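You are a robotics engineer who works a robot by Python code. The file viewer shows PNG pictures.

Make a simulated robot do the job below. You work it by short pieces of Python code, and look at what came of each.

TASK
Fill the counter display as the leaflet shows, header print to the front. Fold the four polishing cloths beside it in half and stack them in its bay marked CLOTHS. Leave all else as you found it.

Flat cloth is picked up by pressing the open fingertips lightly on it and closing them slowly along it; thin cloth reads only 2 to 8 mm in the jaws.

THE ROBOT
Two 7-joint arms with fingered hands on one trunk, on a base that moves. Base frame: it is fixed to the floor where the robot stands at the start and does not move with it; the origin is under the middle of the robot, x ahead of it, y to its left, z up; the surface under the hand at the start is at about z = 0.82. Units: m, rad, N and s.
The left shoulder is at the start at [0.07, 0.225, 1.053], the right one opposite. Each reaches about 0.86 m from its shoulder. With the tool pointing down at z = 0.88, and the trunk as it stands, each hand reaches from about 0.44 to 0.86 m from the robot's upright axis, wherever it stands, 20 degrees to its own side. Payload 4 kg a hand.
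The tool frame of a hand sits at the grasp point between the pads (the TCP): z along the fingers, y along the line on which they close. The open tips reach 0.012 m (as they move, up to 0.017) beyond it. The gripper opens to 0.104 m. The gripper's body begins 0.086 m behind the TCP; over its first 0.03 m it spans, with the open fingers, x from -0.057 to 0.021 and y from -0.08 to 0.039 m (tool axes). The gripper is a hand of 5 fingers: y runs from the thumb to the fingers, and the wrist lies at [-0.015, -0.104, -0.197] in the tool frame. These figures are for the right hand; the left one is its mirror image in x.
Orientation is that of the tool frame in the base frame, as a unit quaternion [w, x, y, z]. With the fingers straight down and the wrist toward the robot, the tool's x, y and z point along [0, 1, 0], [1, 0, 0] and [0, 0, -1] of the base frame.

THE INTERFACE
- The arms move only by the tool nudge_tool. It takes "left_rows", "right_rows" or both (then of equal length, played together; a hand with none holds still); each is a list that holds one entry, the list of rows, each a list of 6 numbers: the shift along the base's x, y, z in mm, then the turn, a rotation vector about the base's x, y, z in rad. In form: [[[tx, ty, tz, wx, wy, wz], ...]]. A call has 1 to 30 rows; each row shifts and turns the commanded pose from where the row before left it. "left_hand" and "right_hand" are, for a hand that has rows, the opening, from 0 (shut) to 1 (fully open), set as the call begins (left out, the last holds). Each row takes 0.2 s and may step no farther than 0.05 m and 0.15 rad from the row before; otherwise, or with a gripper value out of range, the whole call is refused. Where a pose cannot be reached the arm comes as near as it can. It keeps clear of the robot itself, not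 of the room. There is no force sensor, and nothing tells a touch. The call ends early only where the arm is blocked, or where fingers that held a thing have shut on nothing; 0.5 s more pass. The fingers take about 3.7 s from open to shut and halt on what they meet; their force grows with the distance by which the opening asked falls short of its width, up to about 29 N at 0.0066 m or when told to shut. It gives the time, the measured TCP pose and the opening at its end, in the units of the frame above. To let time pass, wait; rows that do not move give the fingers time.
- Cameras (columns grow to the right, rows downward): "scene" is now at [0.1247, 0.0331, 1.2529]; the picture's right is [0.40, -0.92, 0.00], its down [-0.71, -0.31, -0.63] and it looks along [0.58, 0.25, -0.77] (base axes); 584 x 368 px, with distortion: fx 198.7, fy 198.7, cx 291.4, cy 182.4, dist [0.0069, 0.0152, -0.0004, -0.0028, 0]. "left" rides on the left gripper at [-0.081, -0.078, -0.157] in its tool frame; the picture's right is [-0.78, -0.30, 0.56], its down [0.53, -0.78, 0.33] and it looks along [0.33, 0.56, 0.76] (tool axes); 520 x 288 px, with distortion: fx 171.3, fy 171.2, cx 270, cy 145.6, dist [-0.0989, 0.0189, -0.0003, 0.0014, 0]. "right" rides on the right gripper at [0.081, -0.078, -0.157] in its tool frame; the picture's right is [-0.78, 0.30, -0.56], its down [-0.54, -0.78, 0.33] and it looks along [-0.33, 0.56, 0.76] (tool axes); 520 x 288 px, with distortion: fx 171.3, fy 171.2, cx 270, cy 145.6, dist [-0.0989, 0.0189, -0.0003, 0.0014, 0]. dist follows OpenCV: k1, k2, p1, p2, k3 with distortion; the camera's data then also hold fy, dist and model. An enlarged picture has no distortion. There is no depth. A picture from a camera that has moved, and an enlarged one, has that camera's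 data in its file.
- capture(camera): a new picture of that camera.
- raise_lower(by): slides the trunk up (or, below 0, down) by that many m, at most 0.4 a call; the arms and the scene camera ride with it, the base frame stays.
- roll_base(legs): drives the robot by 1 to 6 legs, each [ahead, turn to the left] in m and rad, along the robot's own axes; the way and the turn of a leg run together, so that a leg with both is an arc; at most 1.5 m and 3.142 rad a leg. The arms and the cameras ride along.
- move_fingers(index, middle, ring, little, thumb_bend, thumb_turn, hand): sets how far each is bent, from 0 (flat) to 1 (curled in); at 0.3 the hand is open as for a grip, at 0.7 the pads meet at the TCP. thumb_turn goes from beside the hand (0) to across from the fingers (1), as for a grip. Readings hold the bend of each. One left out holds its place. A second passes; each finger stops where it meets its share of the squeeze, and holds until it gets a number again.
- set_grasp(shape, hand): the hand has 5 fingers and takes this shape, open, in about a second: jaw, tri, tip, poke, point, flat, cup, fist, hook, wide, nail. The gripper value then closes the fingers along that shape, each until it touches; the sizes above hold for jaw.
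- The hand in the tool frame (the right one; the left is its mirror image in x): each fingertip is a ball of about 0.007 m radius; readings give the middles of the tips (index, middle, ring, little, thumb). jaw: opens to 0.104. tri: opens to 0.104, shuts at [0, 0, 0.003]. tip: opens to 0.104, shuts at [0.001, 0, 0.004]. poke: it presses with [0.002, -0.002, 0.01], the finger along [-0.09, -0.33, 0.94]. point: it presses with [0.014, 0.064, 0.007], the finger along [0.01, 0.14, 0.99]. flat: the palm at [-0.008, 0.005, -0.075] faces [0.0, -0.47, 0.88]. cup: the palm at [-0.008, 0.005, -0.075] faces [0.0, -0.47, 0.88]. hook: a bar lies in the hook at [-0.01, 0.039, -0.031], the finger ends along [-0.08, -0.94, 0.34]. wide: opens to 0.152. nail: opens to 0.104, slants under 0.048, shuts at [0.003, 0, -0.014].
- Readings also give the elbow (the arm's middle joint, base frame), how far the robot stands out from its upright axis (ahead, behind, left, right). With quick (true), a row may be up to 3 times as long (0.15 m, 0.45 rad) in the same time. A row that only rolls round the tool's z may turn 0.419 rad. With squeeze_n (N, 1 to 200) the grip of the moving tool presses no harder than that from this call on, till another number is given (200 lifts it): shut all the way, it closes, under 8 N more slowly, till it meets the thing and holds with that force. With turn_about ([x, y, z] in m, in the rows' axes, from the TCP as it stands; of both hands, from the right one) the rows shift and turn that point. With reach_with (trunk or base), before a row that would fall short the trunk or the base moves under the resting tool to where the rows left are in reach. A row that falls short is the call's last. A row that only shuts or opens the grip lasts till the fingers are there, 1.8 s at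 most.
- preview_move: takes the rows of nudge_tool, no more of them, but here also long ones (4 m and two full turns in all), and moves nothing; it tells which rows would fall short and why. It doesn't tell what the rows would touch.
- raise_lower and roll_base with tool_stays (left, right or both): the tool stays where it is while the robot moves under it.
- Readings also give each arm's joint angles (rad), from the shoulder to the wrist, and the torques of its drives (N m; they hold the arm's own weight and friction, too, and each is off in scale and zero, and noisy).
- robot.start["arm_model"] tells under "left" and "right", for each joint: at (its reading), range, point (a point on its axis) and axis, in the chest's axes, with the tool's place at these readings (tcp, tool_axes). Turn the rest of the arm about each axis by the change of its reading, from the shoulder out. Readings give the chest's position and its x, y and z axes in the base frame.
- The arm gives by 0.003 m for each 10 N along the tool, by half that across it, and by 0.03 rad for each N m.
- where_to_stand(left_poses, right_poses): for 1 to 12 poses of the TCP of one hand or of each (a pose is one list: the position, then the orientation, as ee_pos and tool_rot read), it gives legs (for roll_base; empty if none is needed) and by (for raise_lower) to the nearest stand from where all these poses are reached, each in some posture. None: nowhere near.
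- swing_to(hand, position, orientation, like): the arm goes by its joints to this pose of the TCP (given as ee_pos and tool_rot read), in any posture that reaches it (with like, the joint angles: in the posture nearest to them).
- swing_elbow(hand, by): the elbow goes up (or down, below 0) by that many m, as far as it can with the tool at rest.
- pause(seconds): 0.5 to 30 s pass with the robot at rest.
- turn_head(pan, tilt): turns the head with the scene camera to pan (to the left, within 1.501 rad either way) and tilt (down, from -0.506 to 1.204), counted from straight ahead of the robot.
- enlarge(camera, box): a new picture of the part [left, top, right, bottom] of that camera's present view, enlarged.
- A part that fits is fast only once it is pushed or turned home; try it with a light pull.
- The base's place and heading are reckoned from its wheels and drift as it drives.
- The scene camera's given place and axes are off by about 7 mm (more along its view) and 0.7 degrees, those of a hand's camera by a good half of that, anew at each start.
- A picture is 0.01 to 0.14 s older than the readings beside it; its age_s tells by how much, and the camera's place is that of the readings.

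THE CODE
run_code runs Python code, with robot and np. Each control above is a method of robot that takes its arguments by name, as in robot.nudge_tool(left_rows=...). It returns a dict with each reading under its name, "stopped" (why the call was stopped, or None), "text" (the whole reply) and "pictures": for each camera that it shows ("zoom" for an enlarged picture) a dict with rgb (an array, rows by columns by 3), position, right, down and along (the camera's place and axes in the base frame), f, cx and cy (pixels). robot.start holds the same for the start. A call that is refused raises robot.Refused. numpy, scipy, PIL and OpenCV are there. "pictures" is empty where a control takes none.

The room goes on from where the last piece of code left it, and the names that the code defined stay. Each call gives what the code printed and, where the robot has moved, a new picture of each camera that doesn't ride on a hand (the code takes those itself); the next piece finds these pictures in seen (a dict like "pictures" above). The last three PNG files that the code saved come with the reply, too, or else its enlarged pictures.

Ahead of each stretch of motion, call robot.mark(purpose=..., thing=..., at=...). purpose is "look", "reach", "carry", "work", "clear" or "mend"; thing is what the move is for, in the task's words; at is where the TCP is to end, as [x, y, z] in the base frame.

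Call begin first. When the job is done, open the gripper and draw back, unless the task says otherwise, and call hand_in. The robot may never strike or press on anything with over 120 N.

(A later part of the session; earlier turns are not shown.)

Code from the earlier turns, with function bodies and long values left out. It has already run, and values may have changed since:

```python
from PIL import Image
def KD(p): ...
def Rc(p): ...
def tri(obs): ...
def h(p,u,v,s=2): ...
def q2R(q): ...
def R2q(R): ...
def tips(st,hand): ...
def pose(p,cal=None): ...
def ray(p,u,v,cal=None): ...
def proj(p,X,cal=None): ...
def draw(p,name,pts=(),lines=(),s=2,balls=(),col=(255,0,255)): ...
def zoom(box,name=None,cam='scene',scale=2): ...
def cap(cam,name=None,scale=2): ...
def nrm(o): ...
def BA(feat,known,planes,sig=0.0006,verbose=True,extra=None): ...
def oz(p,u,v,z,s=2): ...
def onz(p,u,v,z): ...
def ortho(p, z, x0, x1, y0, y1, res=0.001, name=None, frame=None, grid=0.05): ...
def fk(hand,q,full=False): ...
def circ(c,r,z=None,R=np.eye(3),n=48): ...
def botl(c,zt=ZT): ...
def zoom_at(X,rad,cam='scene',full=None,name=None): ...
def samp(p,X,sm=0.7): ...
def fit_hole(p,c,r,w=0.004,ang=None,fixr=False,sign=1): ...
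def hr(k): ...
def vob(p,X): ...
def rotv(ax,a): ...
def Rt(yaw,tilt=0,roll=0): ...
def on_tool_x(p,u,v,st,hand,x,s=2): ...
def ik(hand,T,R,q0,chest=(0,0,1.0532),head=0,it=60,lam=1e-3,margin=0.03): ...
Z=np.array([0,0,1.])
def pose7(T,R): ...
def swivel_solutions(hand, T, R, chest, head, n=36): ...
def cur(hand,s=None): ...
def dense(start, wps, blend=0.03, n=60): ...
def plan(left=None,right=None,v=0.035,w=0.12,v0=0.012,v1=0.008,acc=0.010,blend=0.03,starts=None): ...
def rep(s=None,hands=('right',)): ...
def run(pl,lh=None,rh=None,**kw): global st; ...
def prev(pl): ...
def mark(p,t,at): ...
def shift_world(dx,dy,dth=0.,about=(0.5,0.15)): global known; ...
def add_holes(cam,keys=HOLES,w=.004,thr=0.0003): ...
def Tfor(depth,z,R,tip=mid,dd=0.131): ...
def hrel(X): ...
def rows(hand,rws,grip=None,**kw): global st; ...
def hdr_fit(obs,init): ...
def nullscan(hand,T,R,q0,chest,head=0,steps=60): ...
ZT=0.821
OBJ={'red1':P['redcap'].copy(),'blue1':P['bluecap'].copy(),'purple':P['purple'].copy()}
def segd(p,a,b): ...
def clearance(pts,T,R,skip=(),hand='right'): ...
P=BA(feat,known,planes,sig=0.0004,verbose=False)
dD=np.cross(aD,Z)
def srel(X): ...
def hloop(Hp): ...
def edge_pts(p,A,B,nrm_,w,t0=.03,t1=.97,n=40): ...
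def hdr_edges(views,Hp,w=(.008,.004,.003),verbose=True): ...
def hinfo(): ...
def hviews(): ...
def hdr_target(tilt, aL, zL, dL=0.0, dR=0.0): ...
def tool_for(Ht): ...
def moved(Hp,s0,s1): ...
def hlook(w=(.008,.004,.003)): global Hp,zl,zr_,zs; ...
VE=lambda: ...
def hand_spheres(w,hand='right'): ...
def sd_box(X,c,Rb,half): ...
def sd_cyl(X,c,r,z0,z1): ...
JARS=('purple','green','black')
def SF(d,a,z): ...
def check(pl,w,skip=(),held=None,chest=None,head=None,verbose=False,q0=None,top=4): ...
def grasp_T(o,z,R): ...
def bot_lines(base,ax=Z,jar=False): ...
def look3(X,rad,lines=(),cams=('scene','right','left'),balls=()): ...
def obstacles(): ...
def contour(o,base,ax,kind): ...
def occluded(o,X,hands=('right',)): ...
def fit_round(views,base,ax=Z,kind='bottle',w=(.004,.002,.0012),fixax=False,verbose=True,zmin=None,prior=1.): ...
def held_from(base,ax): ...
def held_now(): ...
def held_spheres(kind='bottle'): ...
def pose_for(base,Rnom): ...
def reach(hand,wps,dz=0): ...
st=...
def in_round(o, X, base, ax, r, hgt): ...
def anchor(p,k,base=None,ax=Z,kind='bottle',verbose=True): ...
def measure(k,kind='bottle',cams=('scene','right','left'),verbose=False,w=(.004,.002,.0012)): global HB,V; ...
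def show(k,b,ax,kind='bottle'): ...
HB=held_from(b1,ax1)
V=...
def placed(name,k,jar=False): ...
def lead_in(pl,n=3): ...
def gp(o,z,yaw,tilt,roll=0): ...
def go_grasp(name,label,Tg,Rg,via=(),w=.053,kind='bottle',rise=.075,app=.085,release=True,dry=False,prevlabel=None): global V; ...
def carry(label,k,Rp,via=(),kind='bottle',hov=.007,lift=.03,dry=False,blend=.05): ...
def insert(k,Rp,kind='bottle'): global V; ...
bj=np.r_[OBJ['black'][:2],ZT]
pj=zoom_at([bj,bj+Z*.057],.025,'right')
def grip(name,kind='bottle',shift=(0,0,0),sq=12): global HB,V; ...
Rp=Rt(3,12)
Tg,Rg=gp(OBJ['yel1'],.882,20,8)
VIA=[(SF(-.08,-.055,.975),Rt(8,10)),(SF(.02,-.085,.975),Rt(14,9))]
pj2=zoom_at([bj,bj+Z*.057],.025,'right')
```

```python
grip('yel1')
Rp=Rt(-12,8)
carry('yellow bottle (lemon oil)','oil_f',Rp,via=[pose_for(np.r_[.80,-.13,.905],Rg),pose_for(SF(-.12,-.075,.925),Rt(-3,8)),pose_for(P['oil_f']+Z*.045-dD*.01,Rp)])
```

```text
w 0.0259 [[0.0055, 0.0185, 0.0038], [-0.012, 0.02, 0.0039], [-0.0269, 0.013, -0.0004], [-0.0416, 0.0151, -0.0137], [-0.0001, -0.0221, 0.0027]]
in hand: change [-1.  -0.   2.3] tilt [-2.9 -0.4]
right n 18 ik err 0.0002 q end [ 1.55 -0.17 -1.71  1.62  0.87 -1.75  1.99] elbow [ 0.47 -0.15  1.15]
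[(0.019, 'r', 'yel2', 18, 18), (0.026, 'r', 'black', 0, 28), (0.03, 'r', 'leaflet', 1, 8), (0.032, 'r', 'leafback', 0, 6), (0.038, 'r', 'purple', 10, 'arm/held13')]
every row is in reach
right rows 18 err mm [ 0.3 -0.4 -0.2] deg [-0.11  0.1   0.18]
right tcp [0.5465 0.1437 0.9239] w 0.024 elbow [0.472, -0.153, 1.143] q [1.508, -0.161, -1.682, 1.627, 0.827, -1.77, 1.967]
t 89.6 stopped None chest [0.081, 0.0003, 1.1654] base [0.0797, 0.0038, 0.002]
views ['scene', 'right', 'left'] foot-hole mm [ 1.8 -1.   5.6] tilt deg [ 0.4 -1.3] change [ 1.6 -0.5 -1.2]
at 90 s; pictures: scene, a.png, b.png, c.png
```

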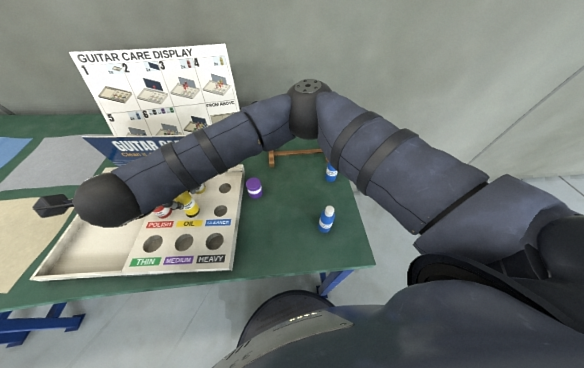

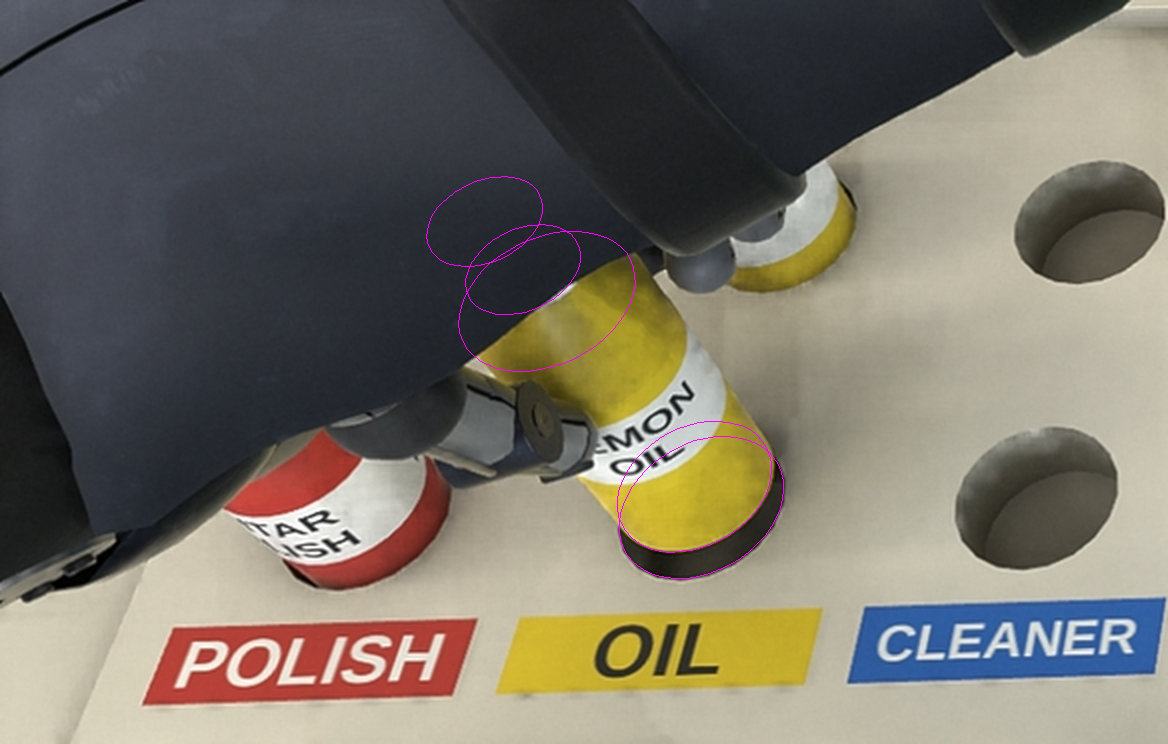

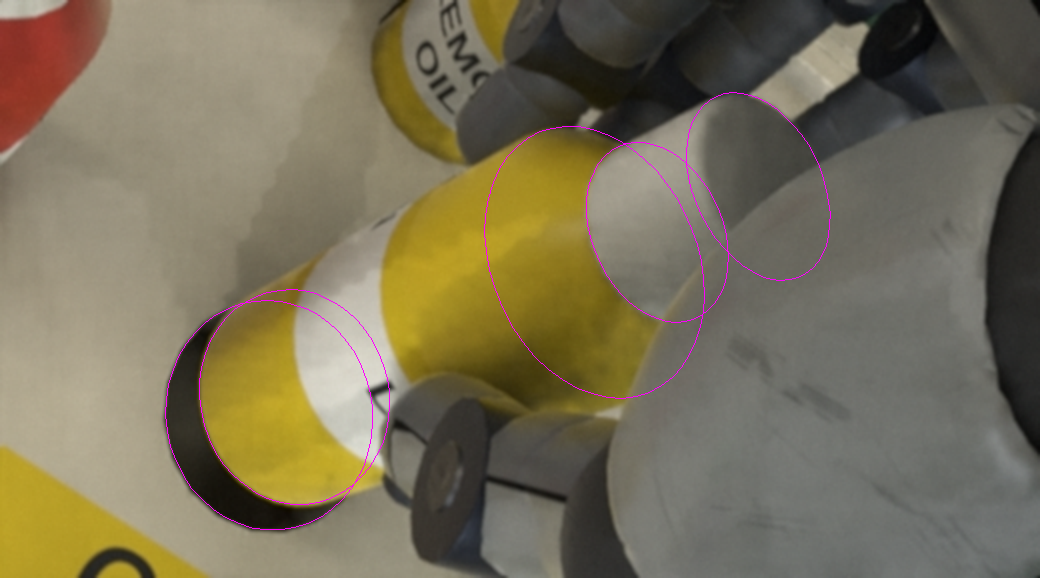

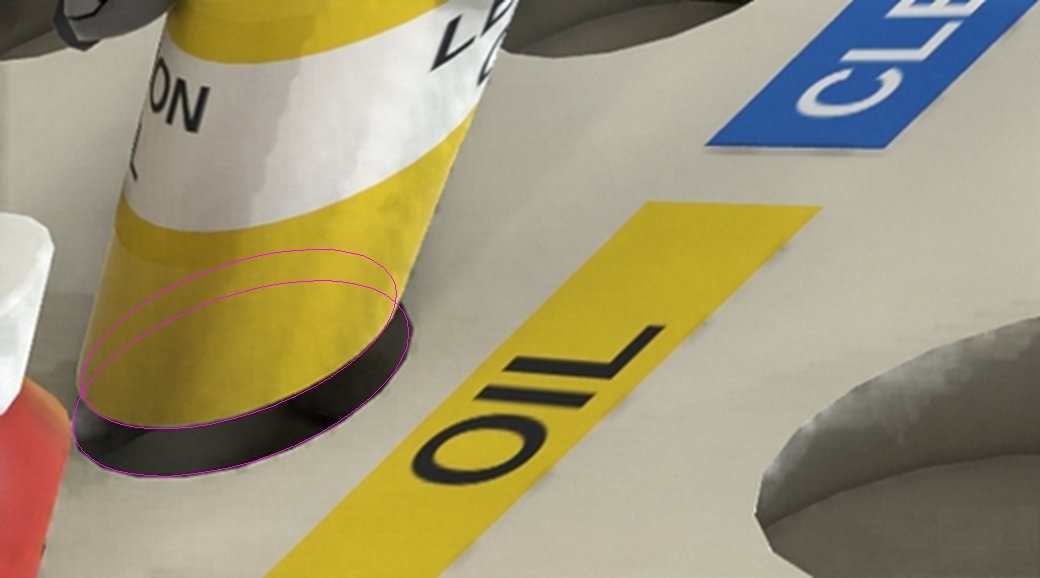

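```python
insert('oil_f',Rp); rep(); placed('yel1','oil_f')
Tg,Rg=gp(OBJ['blue1'],.882,-18,6)
go_grasp('blue1','blue bottle (string cleaner)',Tg,Rg,dry=True,w=.049)
```

```text
right rows 7 err mm [-0.2  0.9  1.1] deg [ 0.4  -0.36 -0.22]
right tcp [0.5441 0.147  0.897 ] w 0.024 elbow [0.467, -0.147, 1.108] q [1.403, -0.182, -1.677, 1.592, 0.716, -1.808, 1.939]
t 91.4 stopped None chest [0.0808, 0.0003, 1.1634] base [0.0797, 0.0038, 0.002]
right n 20 ik err 0.0001 q end [ 1.31  1.22 -1.66  2.38  0.5  -1.41  1.63] elbow [ 0.28 -0.53  1.13]
[(-0.002, 'r', 'yel1', 0, 48), (0.007, 'r', 'blue1', 20, 4), (0.01, 'r', 'yel2', 3, 17), (0.029, 'r', 'deck', 3, 48), (0.041, 'r', 'red2', 0, 2)]
every row is in reach
at 91 s; pictures: scene, a.png, b.png, c.png
```

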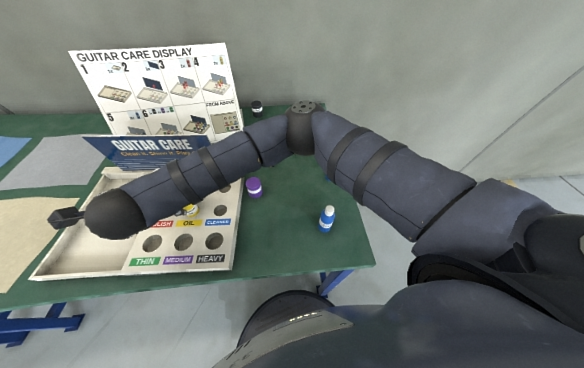

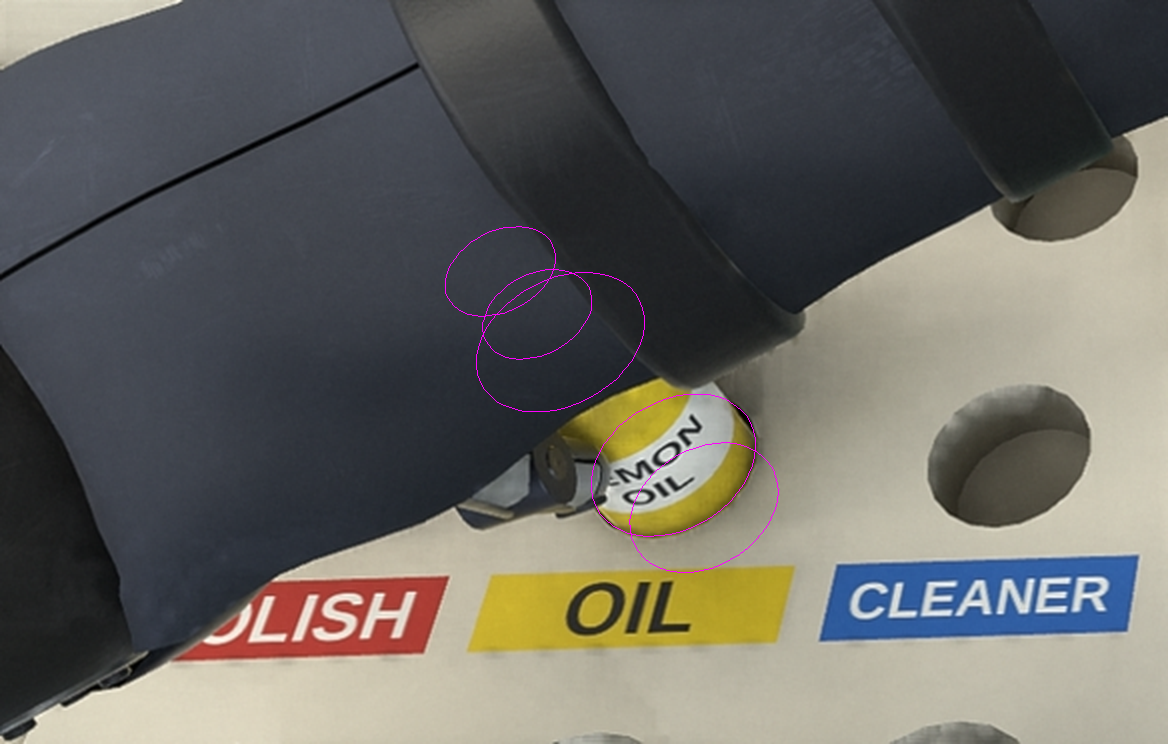

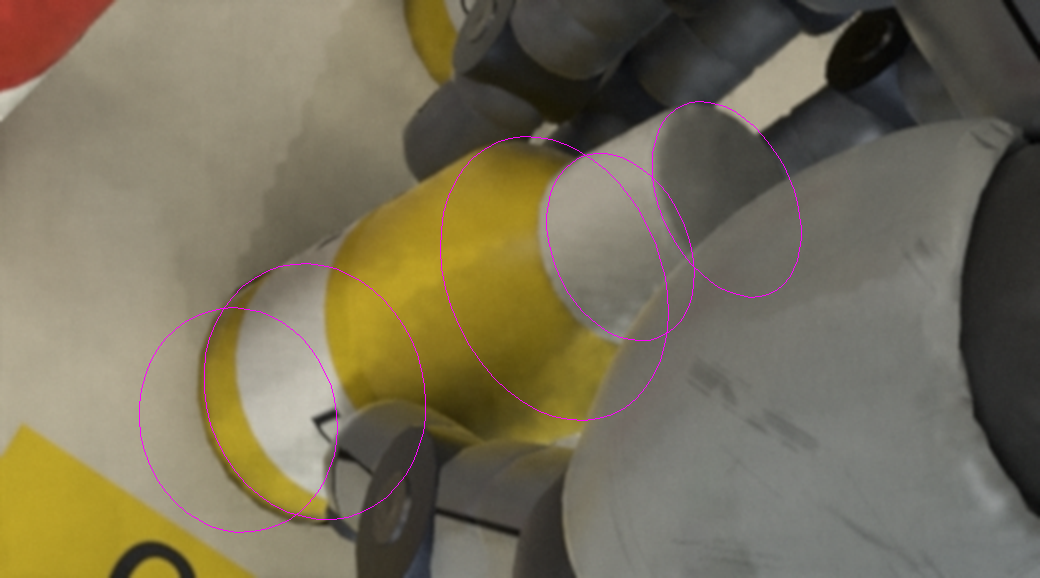

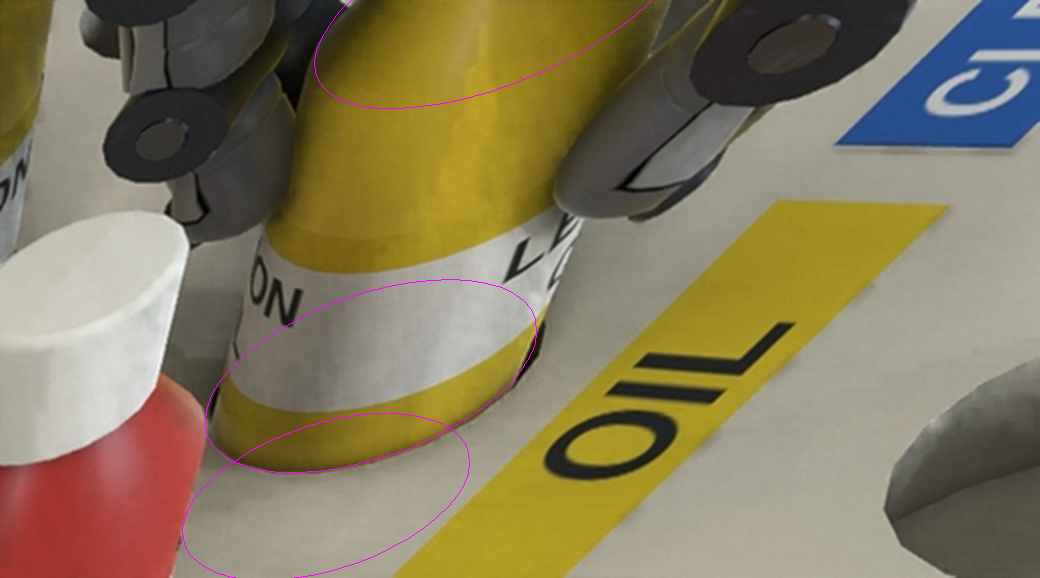

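```python
go_grasp('blue1','blue bottle (string cleaner)',Tg,Rg,w=.049,prevlabel='yellow bottle (lemon oil)')
```

```text
right n 20 ik err 0.0001 q end [ 1.31  1.22 -1.66  2.38  0.5  -1.41  1.63] elbow [ 0.28 -0.53  1.13]
[(-0.002, 'r', 'yel1', 0, 48), (0.007, 'r', 'blue1', 20, 4), (0.01, 'r', 'yel2', 3, 17), (0.029, 'r', 'deck', 3, 48), (0.041, 'r', 'red2', 0, 2)]
every row is in reach
right rows 17 err mm [ 0.1 -1.5 -0.9] deg [ 0.07  0.16 -0.  ]
right tcp [ 0.5317 -0.2774  0.8851] w 0.048 elbow [0.288, -0.526, 1.159] q [1.592, 1.194, -1.979, 2.377, 0.518, -1.347, 1.73]
t 96.6 stopped None chest [0.081, 0.0001, 1.1641] base [0.0797, 0.0038, 0.002]
at 97 s; pictures: scene, a.png, b.png
```

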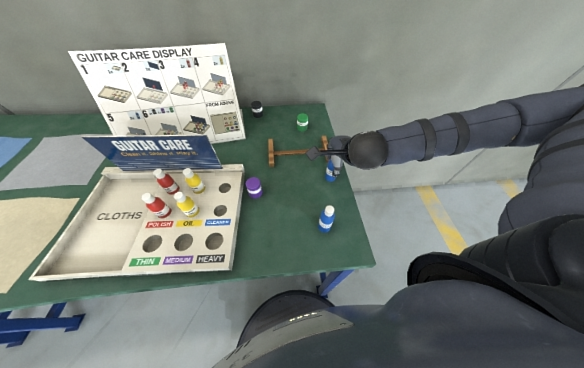

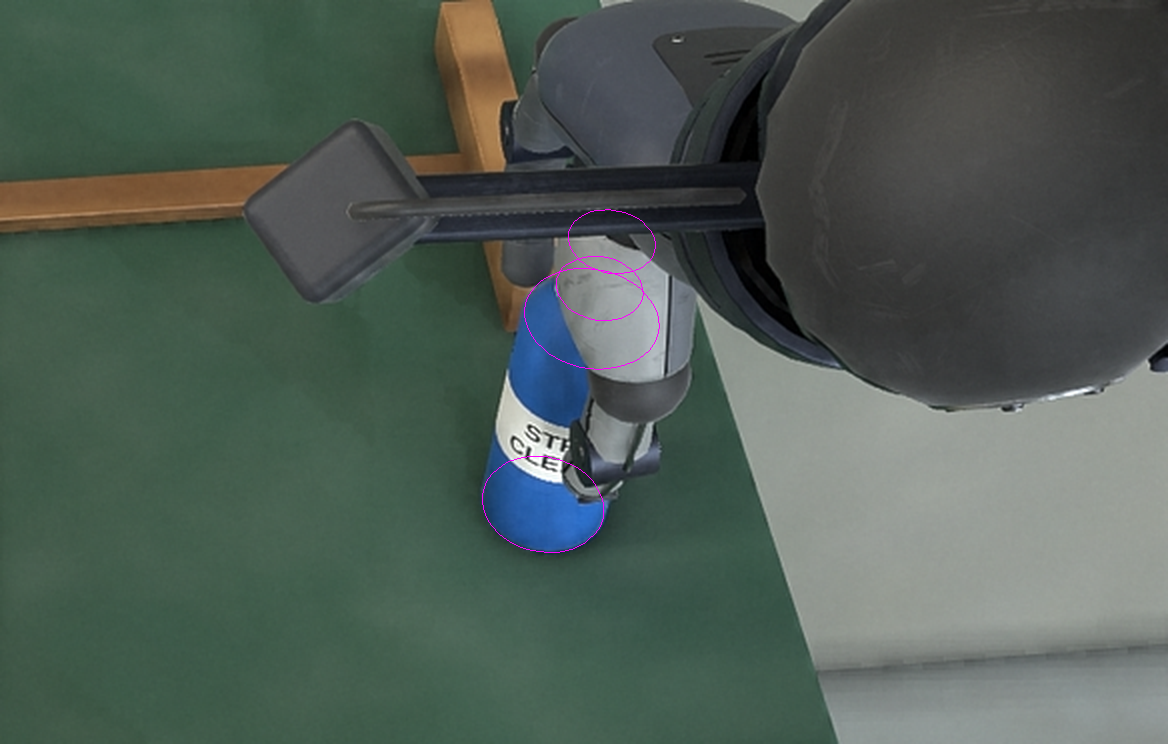

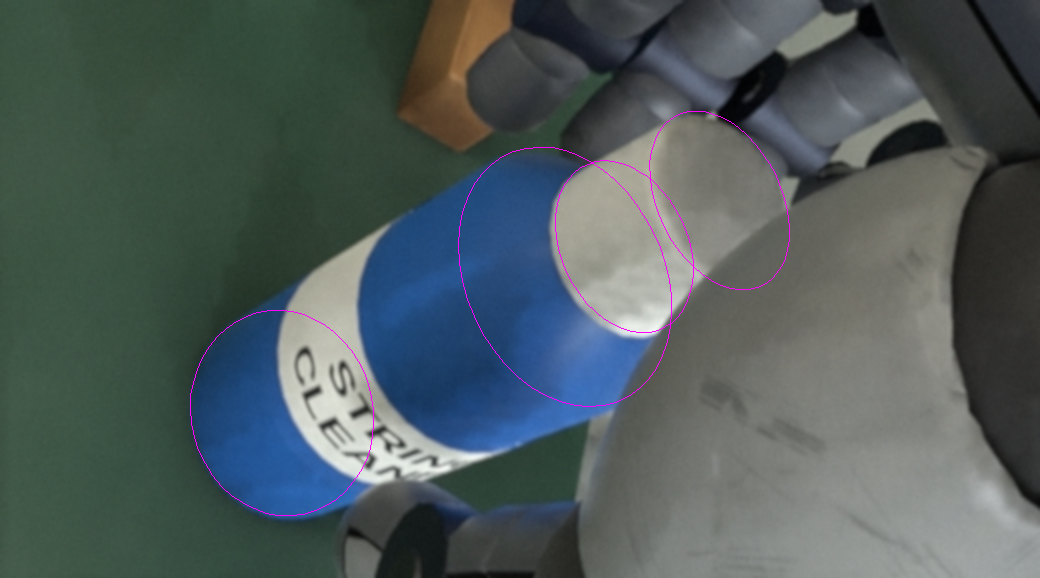

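```python
S=cap('scene'); JV={k:zoom_at([np.r_[OBJ[k][:2],ZT],OBJ[k]],.022,full=S) for k in JARS}
grip('blue1')
Rp=Rt(-6,6)
carry('blue bottle (string cleaner)','cle_b',Rp,via=[pose_for(np.r_[.535,-.23,.905],Rg),pose_for(P['cle_b']+Z*.05-dD*.008,Rp)])
```

```text
w 0.0262 [[0.0062, 0.0185, 0.0043], [-0.0126, 0.0186, 0.0041], [-0.0265, 0.0125, 0.0013], [-0.0433, 0.0151, -0.0119], [0.0, -0.0233, 0.0036]]
in hand: change [-1.3  2.9  6. ] tilt [-2.6  1.2]
right n 15 ik err 0.0001 q end [ 1.63  0.16 -1.78  1.81  0.9  -1.52  1.84] elbow [ 0.48 -0.26  1.18]
[(0.018, 'r', 'header', 15, 20), (0.021, 'r', 'purple', 10, 'arm/held13'), (0.042, 'r', 'yel2', 15, 'arm/held13'), (0.043, 'r', 'rail', 15, 'arm/held13'), (0.07, 'r', 'yel1', 13, 'arm/held13')]
every row is in reach
right rows 15 err mm [ 0.2  0.1 -0.2] deg [ 0.03 -0.29 -0.07]
right tcp [0.5928 0.0482 0.9238] w 0.0247 elbow [0.479, -0.26, 1.177] q [1.627, 0.162, -1.775, 1.817, 0.888, -1.527, 1.841]
t 102.3 stopped None chest [0.0812, 0.0002, 1.1631] base [0.0797, 0.0038, 0.002]
views ['scene', 'right'] foot-hole mm [ 1.5 -0.4  5.6] tilt deg [ 1.  -1.1] change [ 1.  -0.5 -1.1]
at 102 s; pictures: scene, a.png, b.png
```

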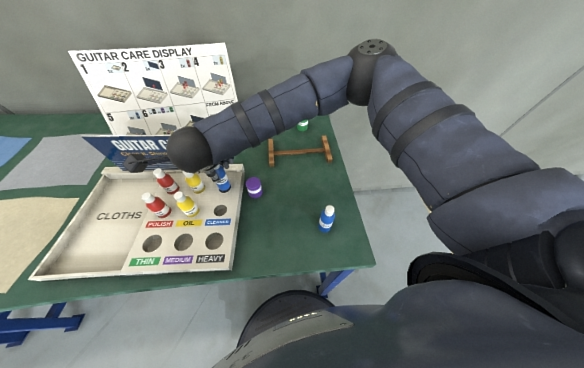

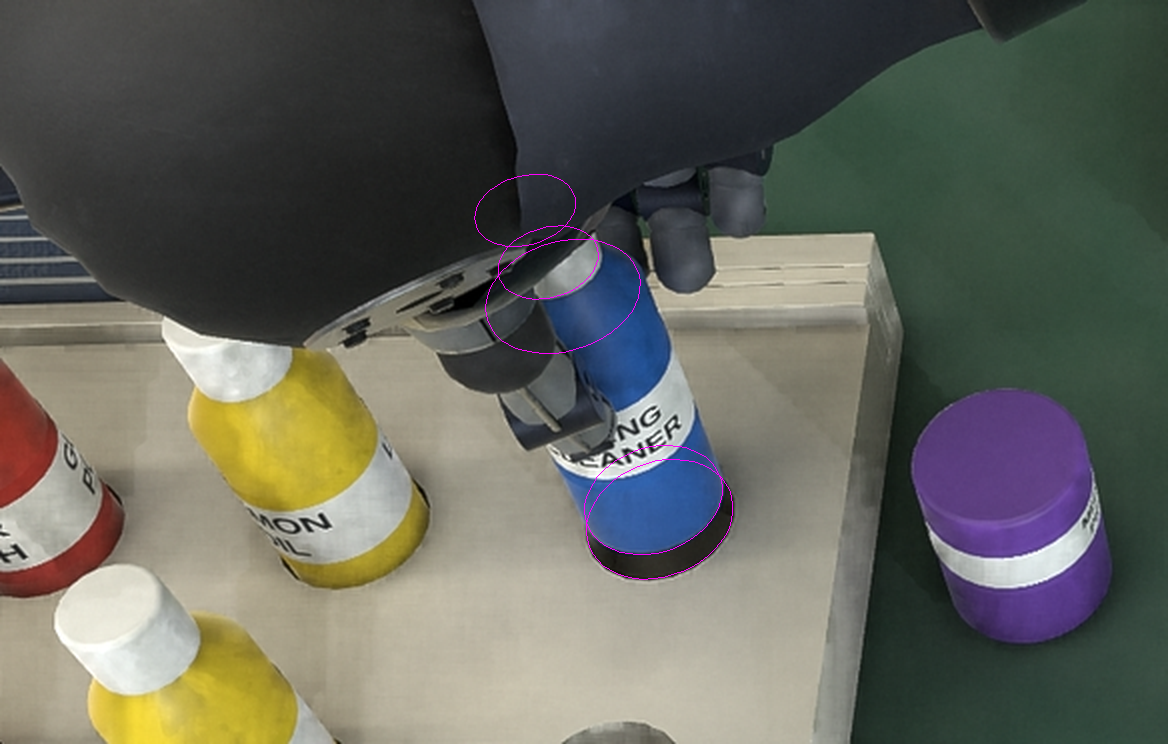

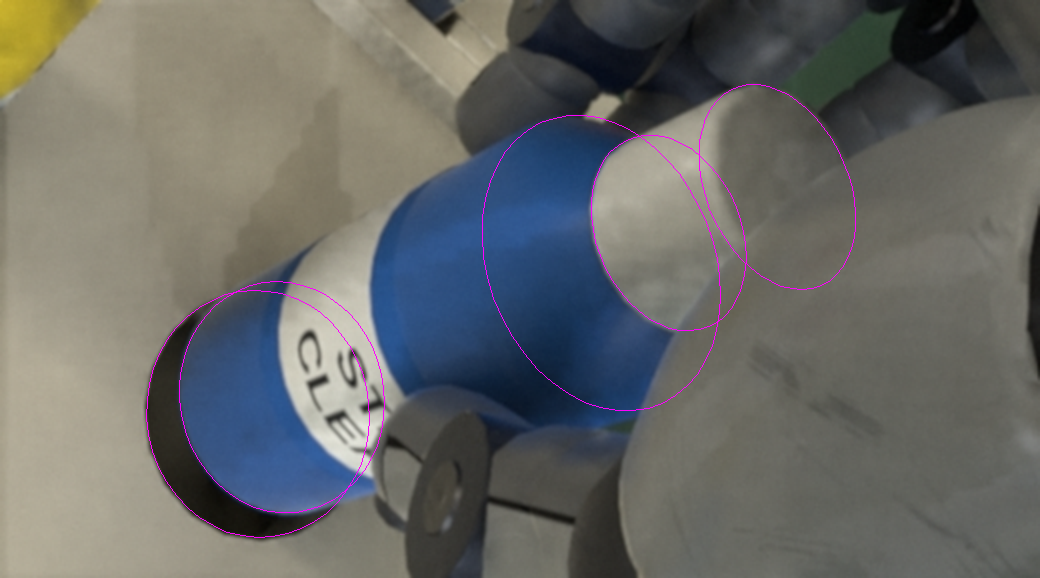

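```python
insert('cle_b',Rp); rep(); placed('blue1','cle_b')
for yaw,roll in((72,8),(78,5)):
    Tg,Rg=gp(OBJ['blue2'],.882,yaw,3,roll)
    go_grasp('blue2','blue bottle (string cleaner)',Tg,Rg,dry=True,w=.05,app=.075)
    Tp,Rp_=gp(P['cle_f'],.893,yaw,3,roll); check(plan(right=[(Tp,Rp_)],starts={'right':(Tp+Z*.08,Rp_)}),.048)
```

```text
right rows 7 err mm [0.1 0.1 0.8] deg [-0.24  0.11 -0.13]
right tcp [0.5903 0.0499 0.8965] w 0.0245 elbow [0.48, -0.25, 1.166] q [1.593, 0.131, -1.834, 1.799, 0.834, -1.518, 1.883]
t 104.1 stopped None chest [0.0808, 0.0003, 1.1631] base [0.0797, 0.0038, 0.002]
right n 21 ik err 0.0024 q end [ 1.63  1.43 -2.02  2.42  1.7  -0.69 -0.43] elbow [ 0.21 -0.55  1.16]
[(-0.003, 'r', 'blue1', 0, 48), (0.008, 'r', 'blue2', 21, 4), (0.016, 'r', 'header', 4, 20), (0.029, 'r', 'deck', 0, 48), (0.034, 'r', 'rail', 3, 12)]
every row is in reach
right n 5 ik err 0.0001 q end [ 1.75  0.37 -2.03  1.84  1.64 -0.44  0.21] elbow [ 0.46 -0.33  1.21]
[(0.011, 'r', 'yel1', 5, 18), (0.02, 'r', 'blue1', 5, 39), (0.027, 'r', 'yel2', 5, 40), (0.031, 'r', 'deck', 5, 48)]
right n 22 ik err 0.0012 q end [ 1.66  1.41 -2.03  2.41  1.72 -0.7  -0.54] elbow [ 0.22 -0.55  1.16]
[(-0.003, 'r', 'blue1', 0, 48), (0.008, 'r', 'blue2', 22, 48), (0.016, 'r', 'header', 4, 20), (0.029, 'r', 'deck', 0, 48), (0.034, 'r', 'rail', 3, 12)]
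every row is in reach
right n 5 ik err 0.0001 q end [ 1.76  0.35 -2.03  1.83  1.73 -0.44  0.03] elbow [ 0.46 -0.32  1.21]
[(0.009, 'r', 'yel1', 5, 18), (0.027, 'r', 'yel2', 5, 39), (0.027, 'r', 'blue1', 5, 37), (0.03, 'r', 'deck', 5, 48)]
at 104 s; pictures: scene, a.png, b.png, c.png
```

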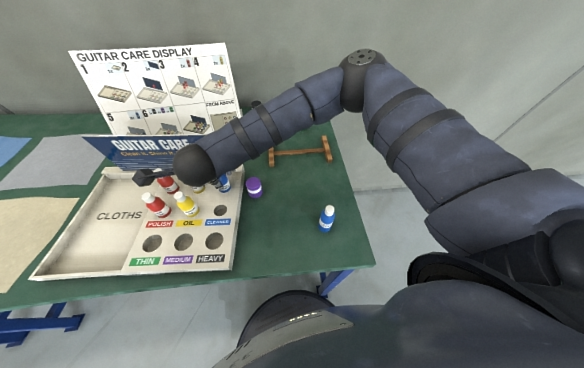

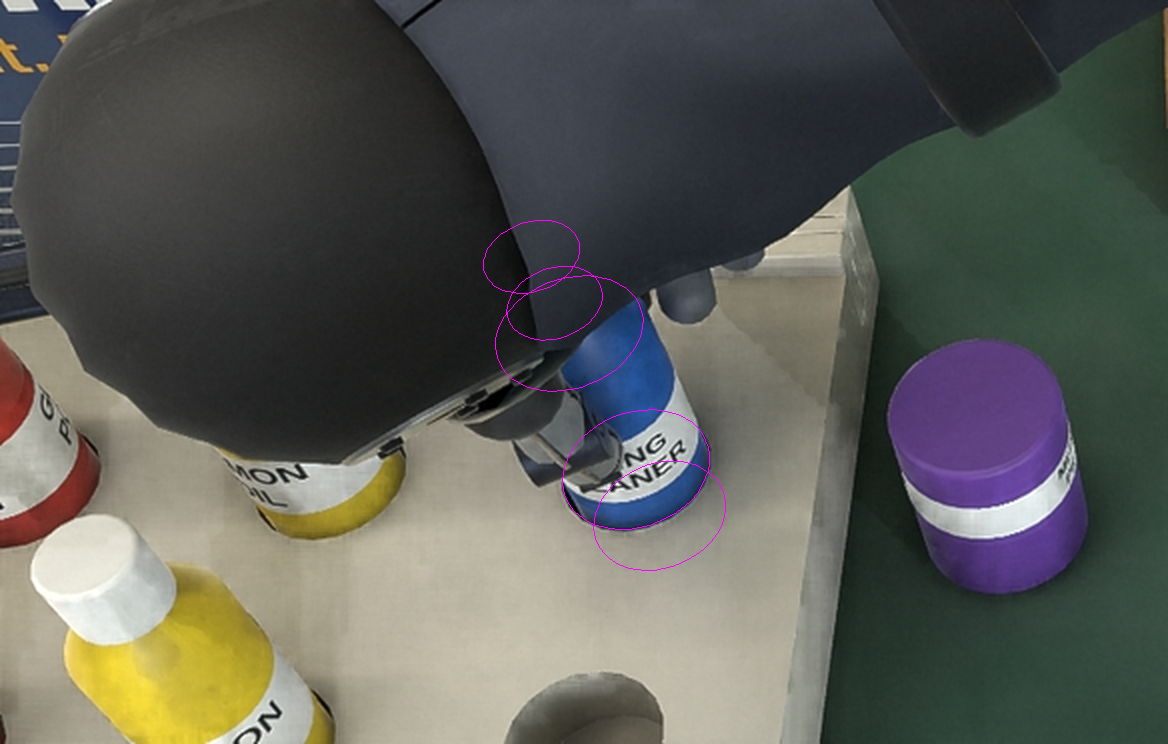

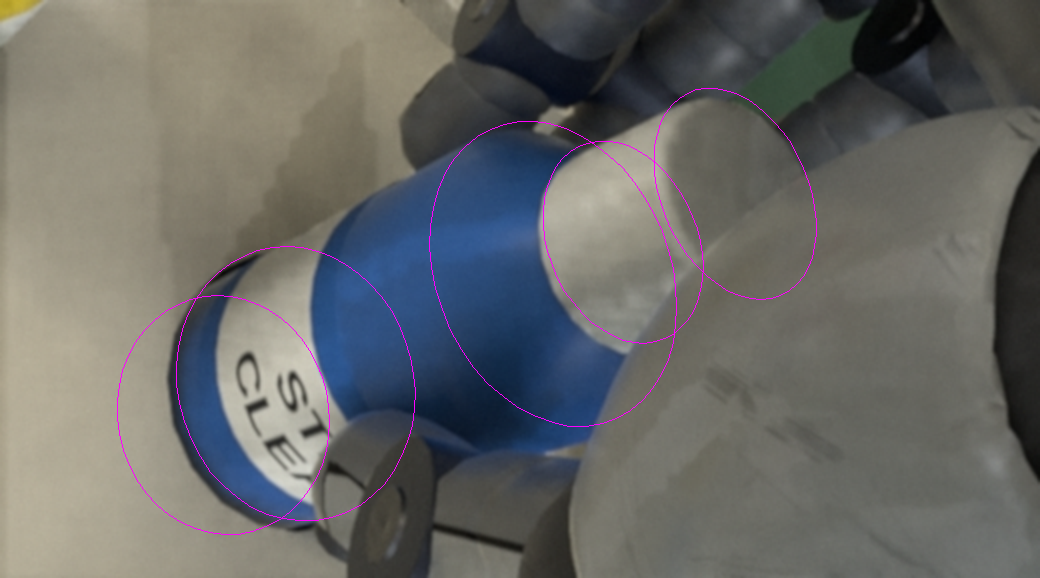

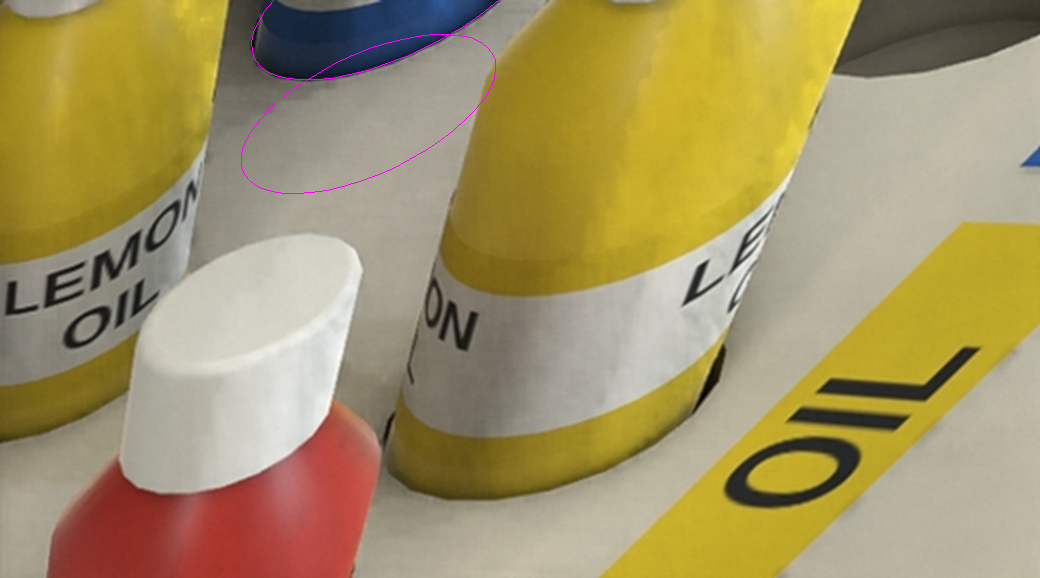

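```python
Tg,Rg=gp(OBJ['blue2'],.882,76,3,7)
go_grasp('blue2','blue bottle (string cleaner)',Tg,Rg,w=.051,app=.075)
```

```text
right n 22 ik err 0.0002 q end [ 1.64  1.41 -2.01  2.4   1.74 -0.71 -0.52] elbow [ 0.22 -0.55  1.16]
[(-0.003, 'r', 'blue1', 0, 48), (0.008, 'r', 'blue2', 21, 48), (0.016, 'r', 'header', 4, 20), (0.029, 'r', 'deck', 0, 48), (0.034, 'r', 'rail', 3, 12)]
every row is in reach
right rows 19 err mm [-0.5  0.  -0.3] deg [ 0.06 -0.05 -0.13]
right tcp [ 0.3812 -0.1828  0.886 ] w 0.0499 elbow [0.219, -0.548, 1.159] q [1.634, 1.414, -2.012, 2.405, 1.742, -0.707, -0.518]
t 109.6 stopped None chest [0.081, -0.0, 1.1631] base [0.0797, 0.0038, 0.002]
at 110 s; pictures: scene, a.png, b.png
```

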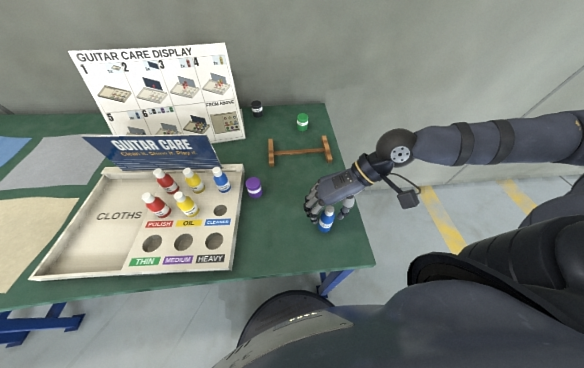

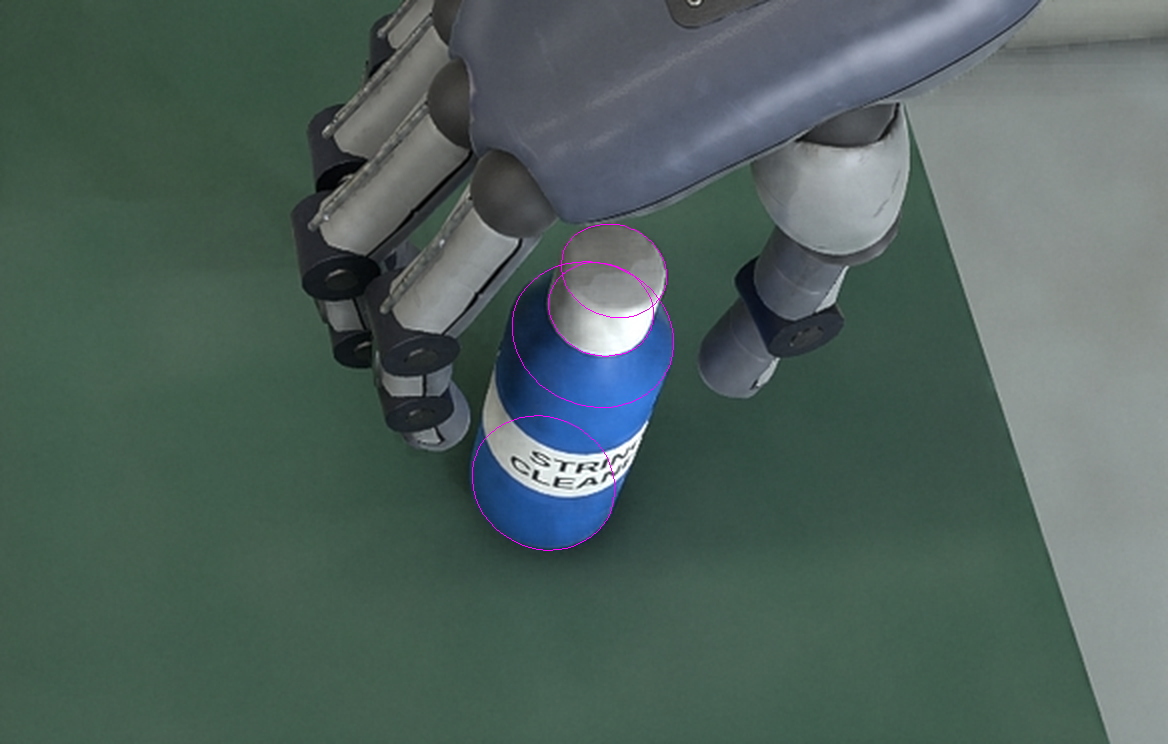

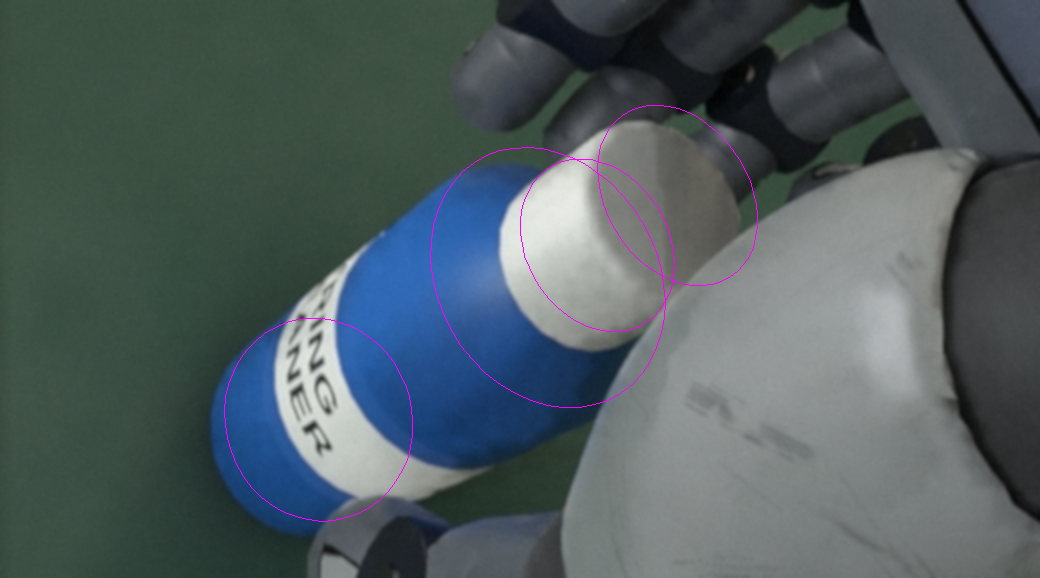

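```python
grip('blue2',shift=(-1.2,-1.6,0))
Rp=Rt(76,3,7)
carry('blue bottle (string cleaner)','cle_f',Rp,via=[pose_for(np.r_[.40,-.15,.885],Rg),pose_for(P['cle_f']+Z*.04,Rp)])
```

```text
w 0.0271 [[0.0054, 0.0202, 0.0042], [-0.01, 0.0214, 0.0038], [-0.0267, 0.0139, -0.001], [-0.043, 0.0176, -0.0119], [-0.0007, -0.0202, 0.0027]]
in hand: change [-2.7 -1.4  2.4] tilt [ 0.3 -1.1]
right n 13 ik err 0.0002 q end [ 1.67  0.4  -1.84  1.83  1.66 -0.64  0.09] elbow [ 0.46 -0.34  1.19]
[(0.018, 'r', 'yel1', 13, 18), (0.026, 'r', 'blue1', 13, 36), (0.035, 'r', 'yel2', 13, 40), (0.055, 'r', 'purple', 8, 'arm/held13'), (0.072, 'r', 'header', 13, 69)]
every row is in reach
right rows 13 err mm [0.4 0.6 0. ] deg [0.13 0.09 0.16]
right tcp [0.5183 0.0753 0.9248] w 0.0254 elbow [0.46, -0.337, 1.188] q [1.67, 0.401, -1.834, 1.833, 1.663, -0.641, 0.084]
t 114.2 stopped None chest [0.0813, 0.0004, 1.1627] base [0.0797, 0.0038, 0.002]
views ['scene', 'right'] foot-hole mm [-3.9 -2.9  6.5] tilt deg [5.  3.6] change [-4.2 -3.7 -0.5]
at 114 s; pictures: scene, a.png, b.png
```

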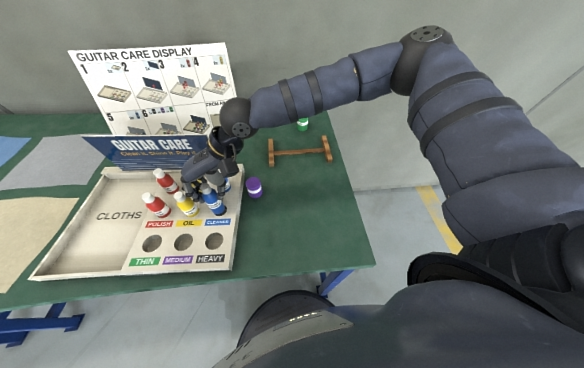

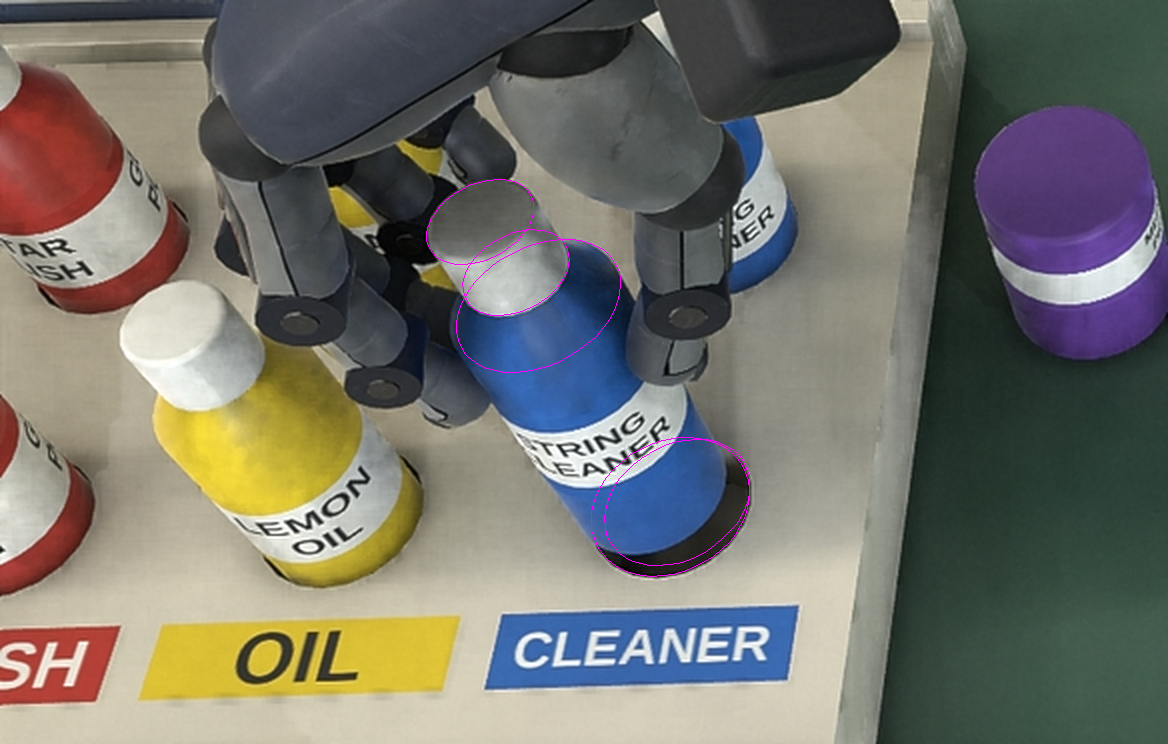

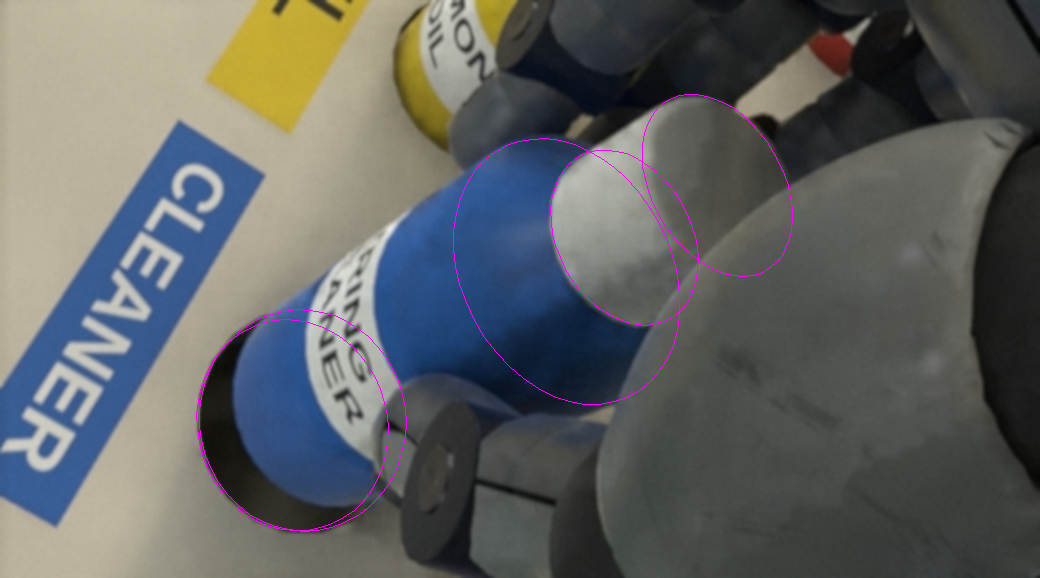

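```python
b,ax=fit_round(list(V.values()),P['cle_f']+[.002,.001,.007],Z,w=(.003,.002,.0012,.001)); print((b-P['cle_f'])*1000,np.degrees(ax[:2]))
HB=held_from(b,ax); show('cle_f',b,ax); print(HB)
```

```text
scene {'far0': (13, -0.21), 'near0': (15, 0.01), 'near1': (15, -0.03), 's0+': (8, 0.08), 's0-': (16, 0.05), 's1+': (5, 0.27), 's1-': (5, -0.05)}
right {'far0': (8, -0.01), 'near0': (15, -0.14), 'near1': (14, -0.19), 's0+': (1, -0.46), 's0-': (24, 0.0), 's1+': (2, 0.44), 's1-': (5, -0.16)}
[1.1715 2.0299 6.4508] [1.7435 0.5113]
(array([-0.0094, -0.003 ,  0.064 ]), array([ 0.0859,  0.0546, -0.9948]))
at 114 s; pictures: a.png, b.png
```

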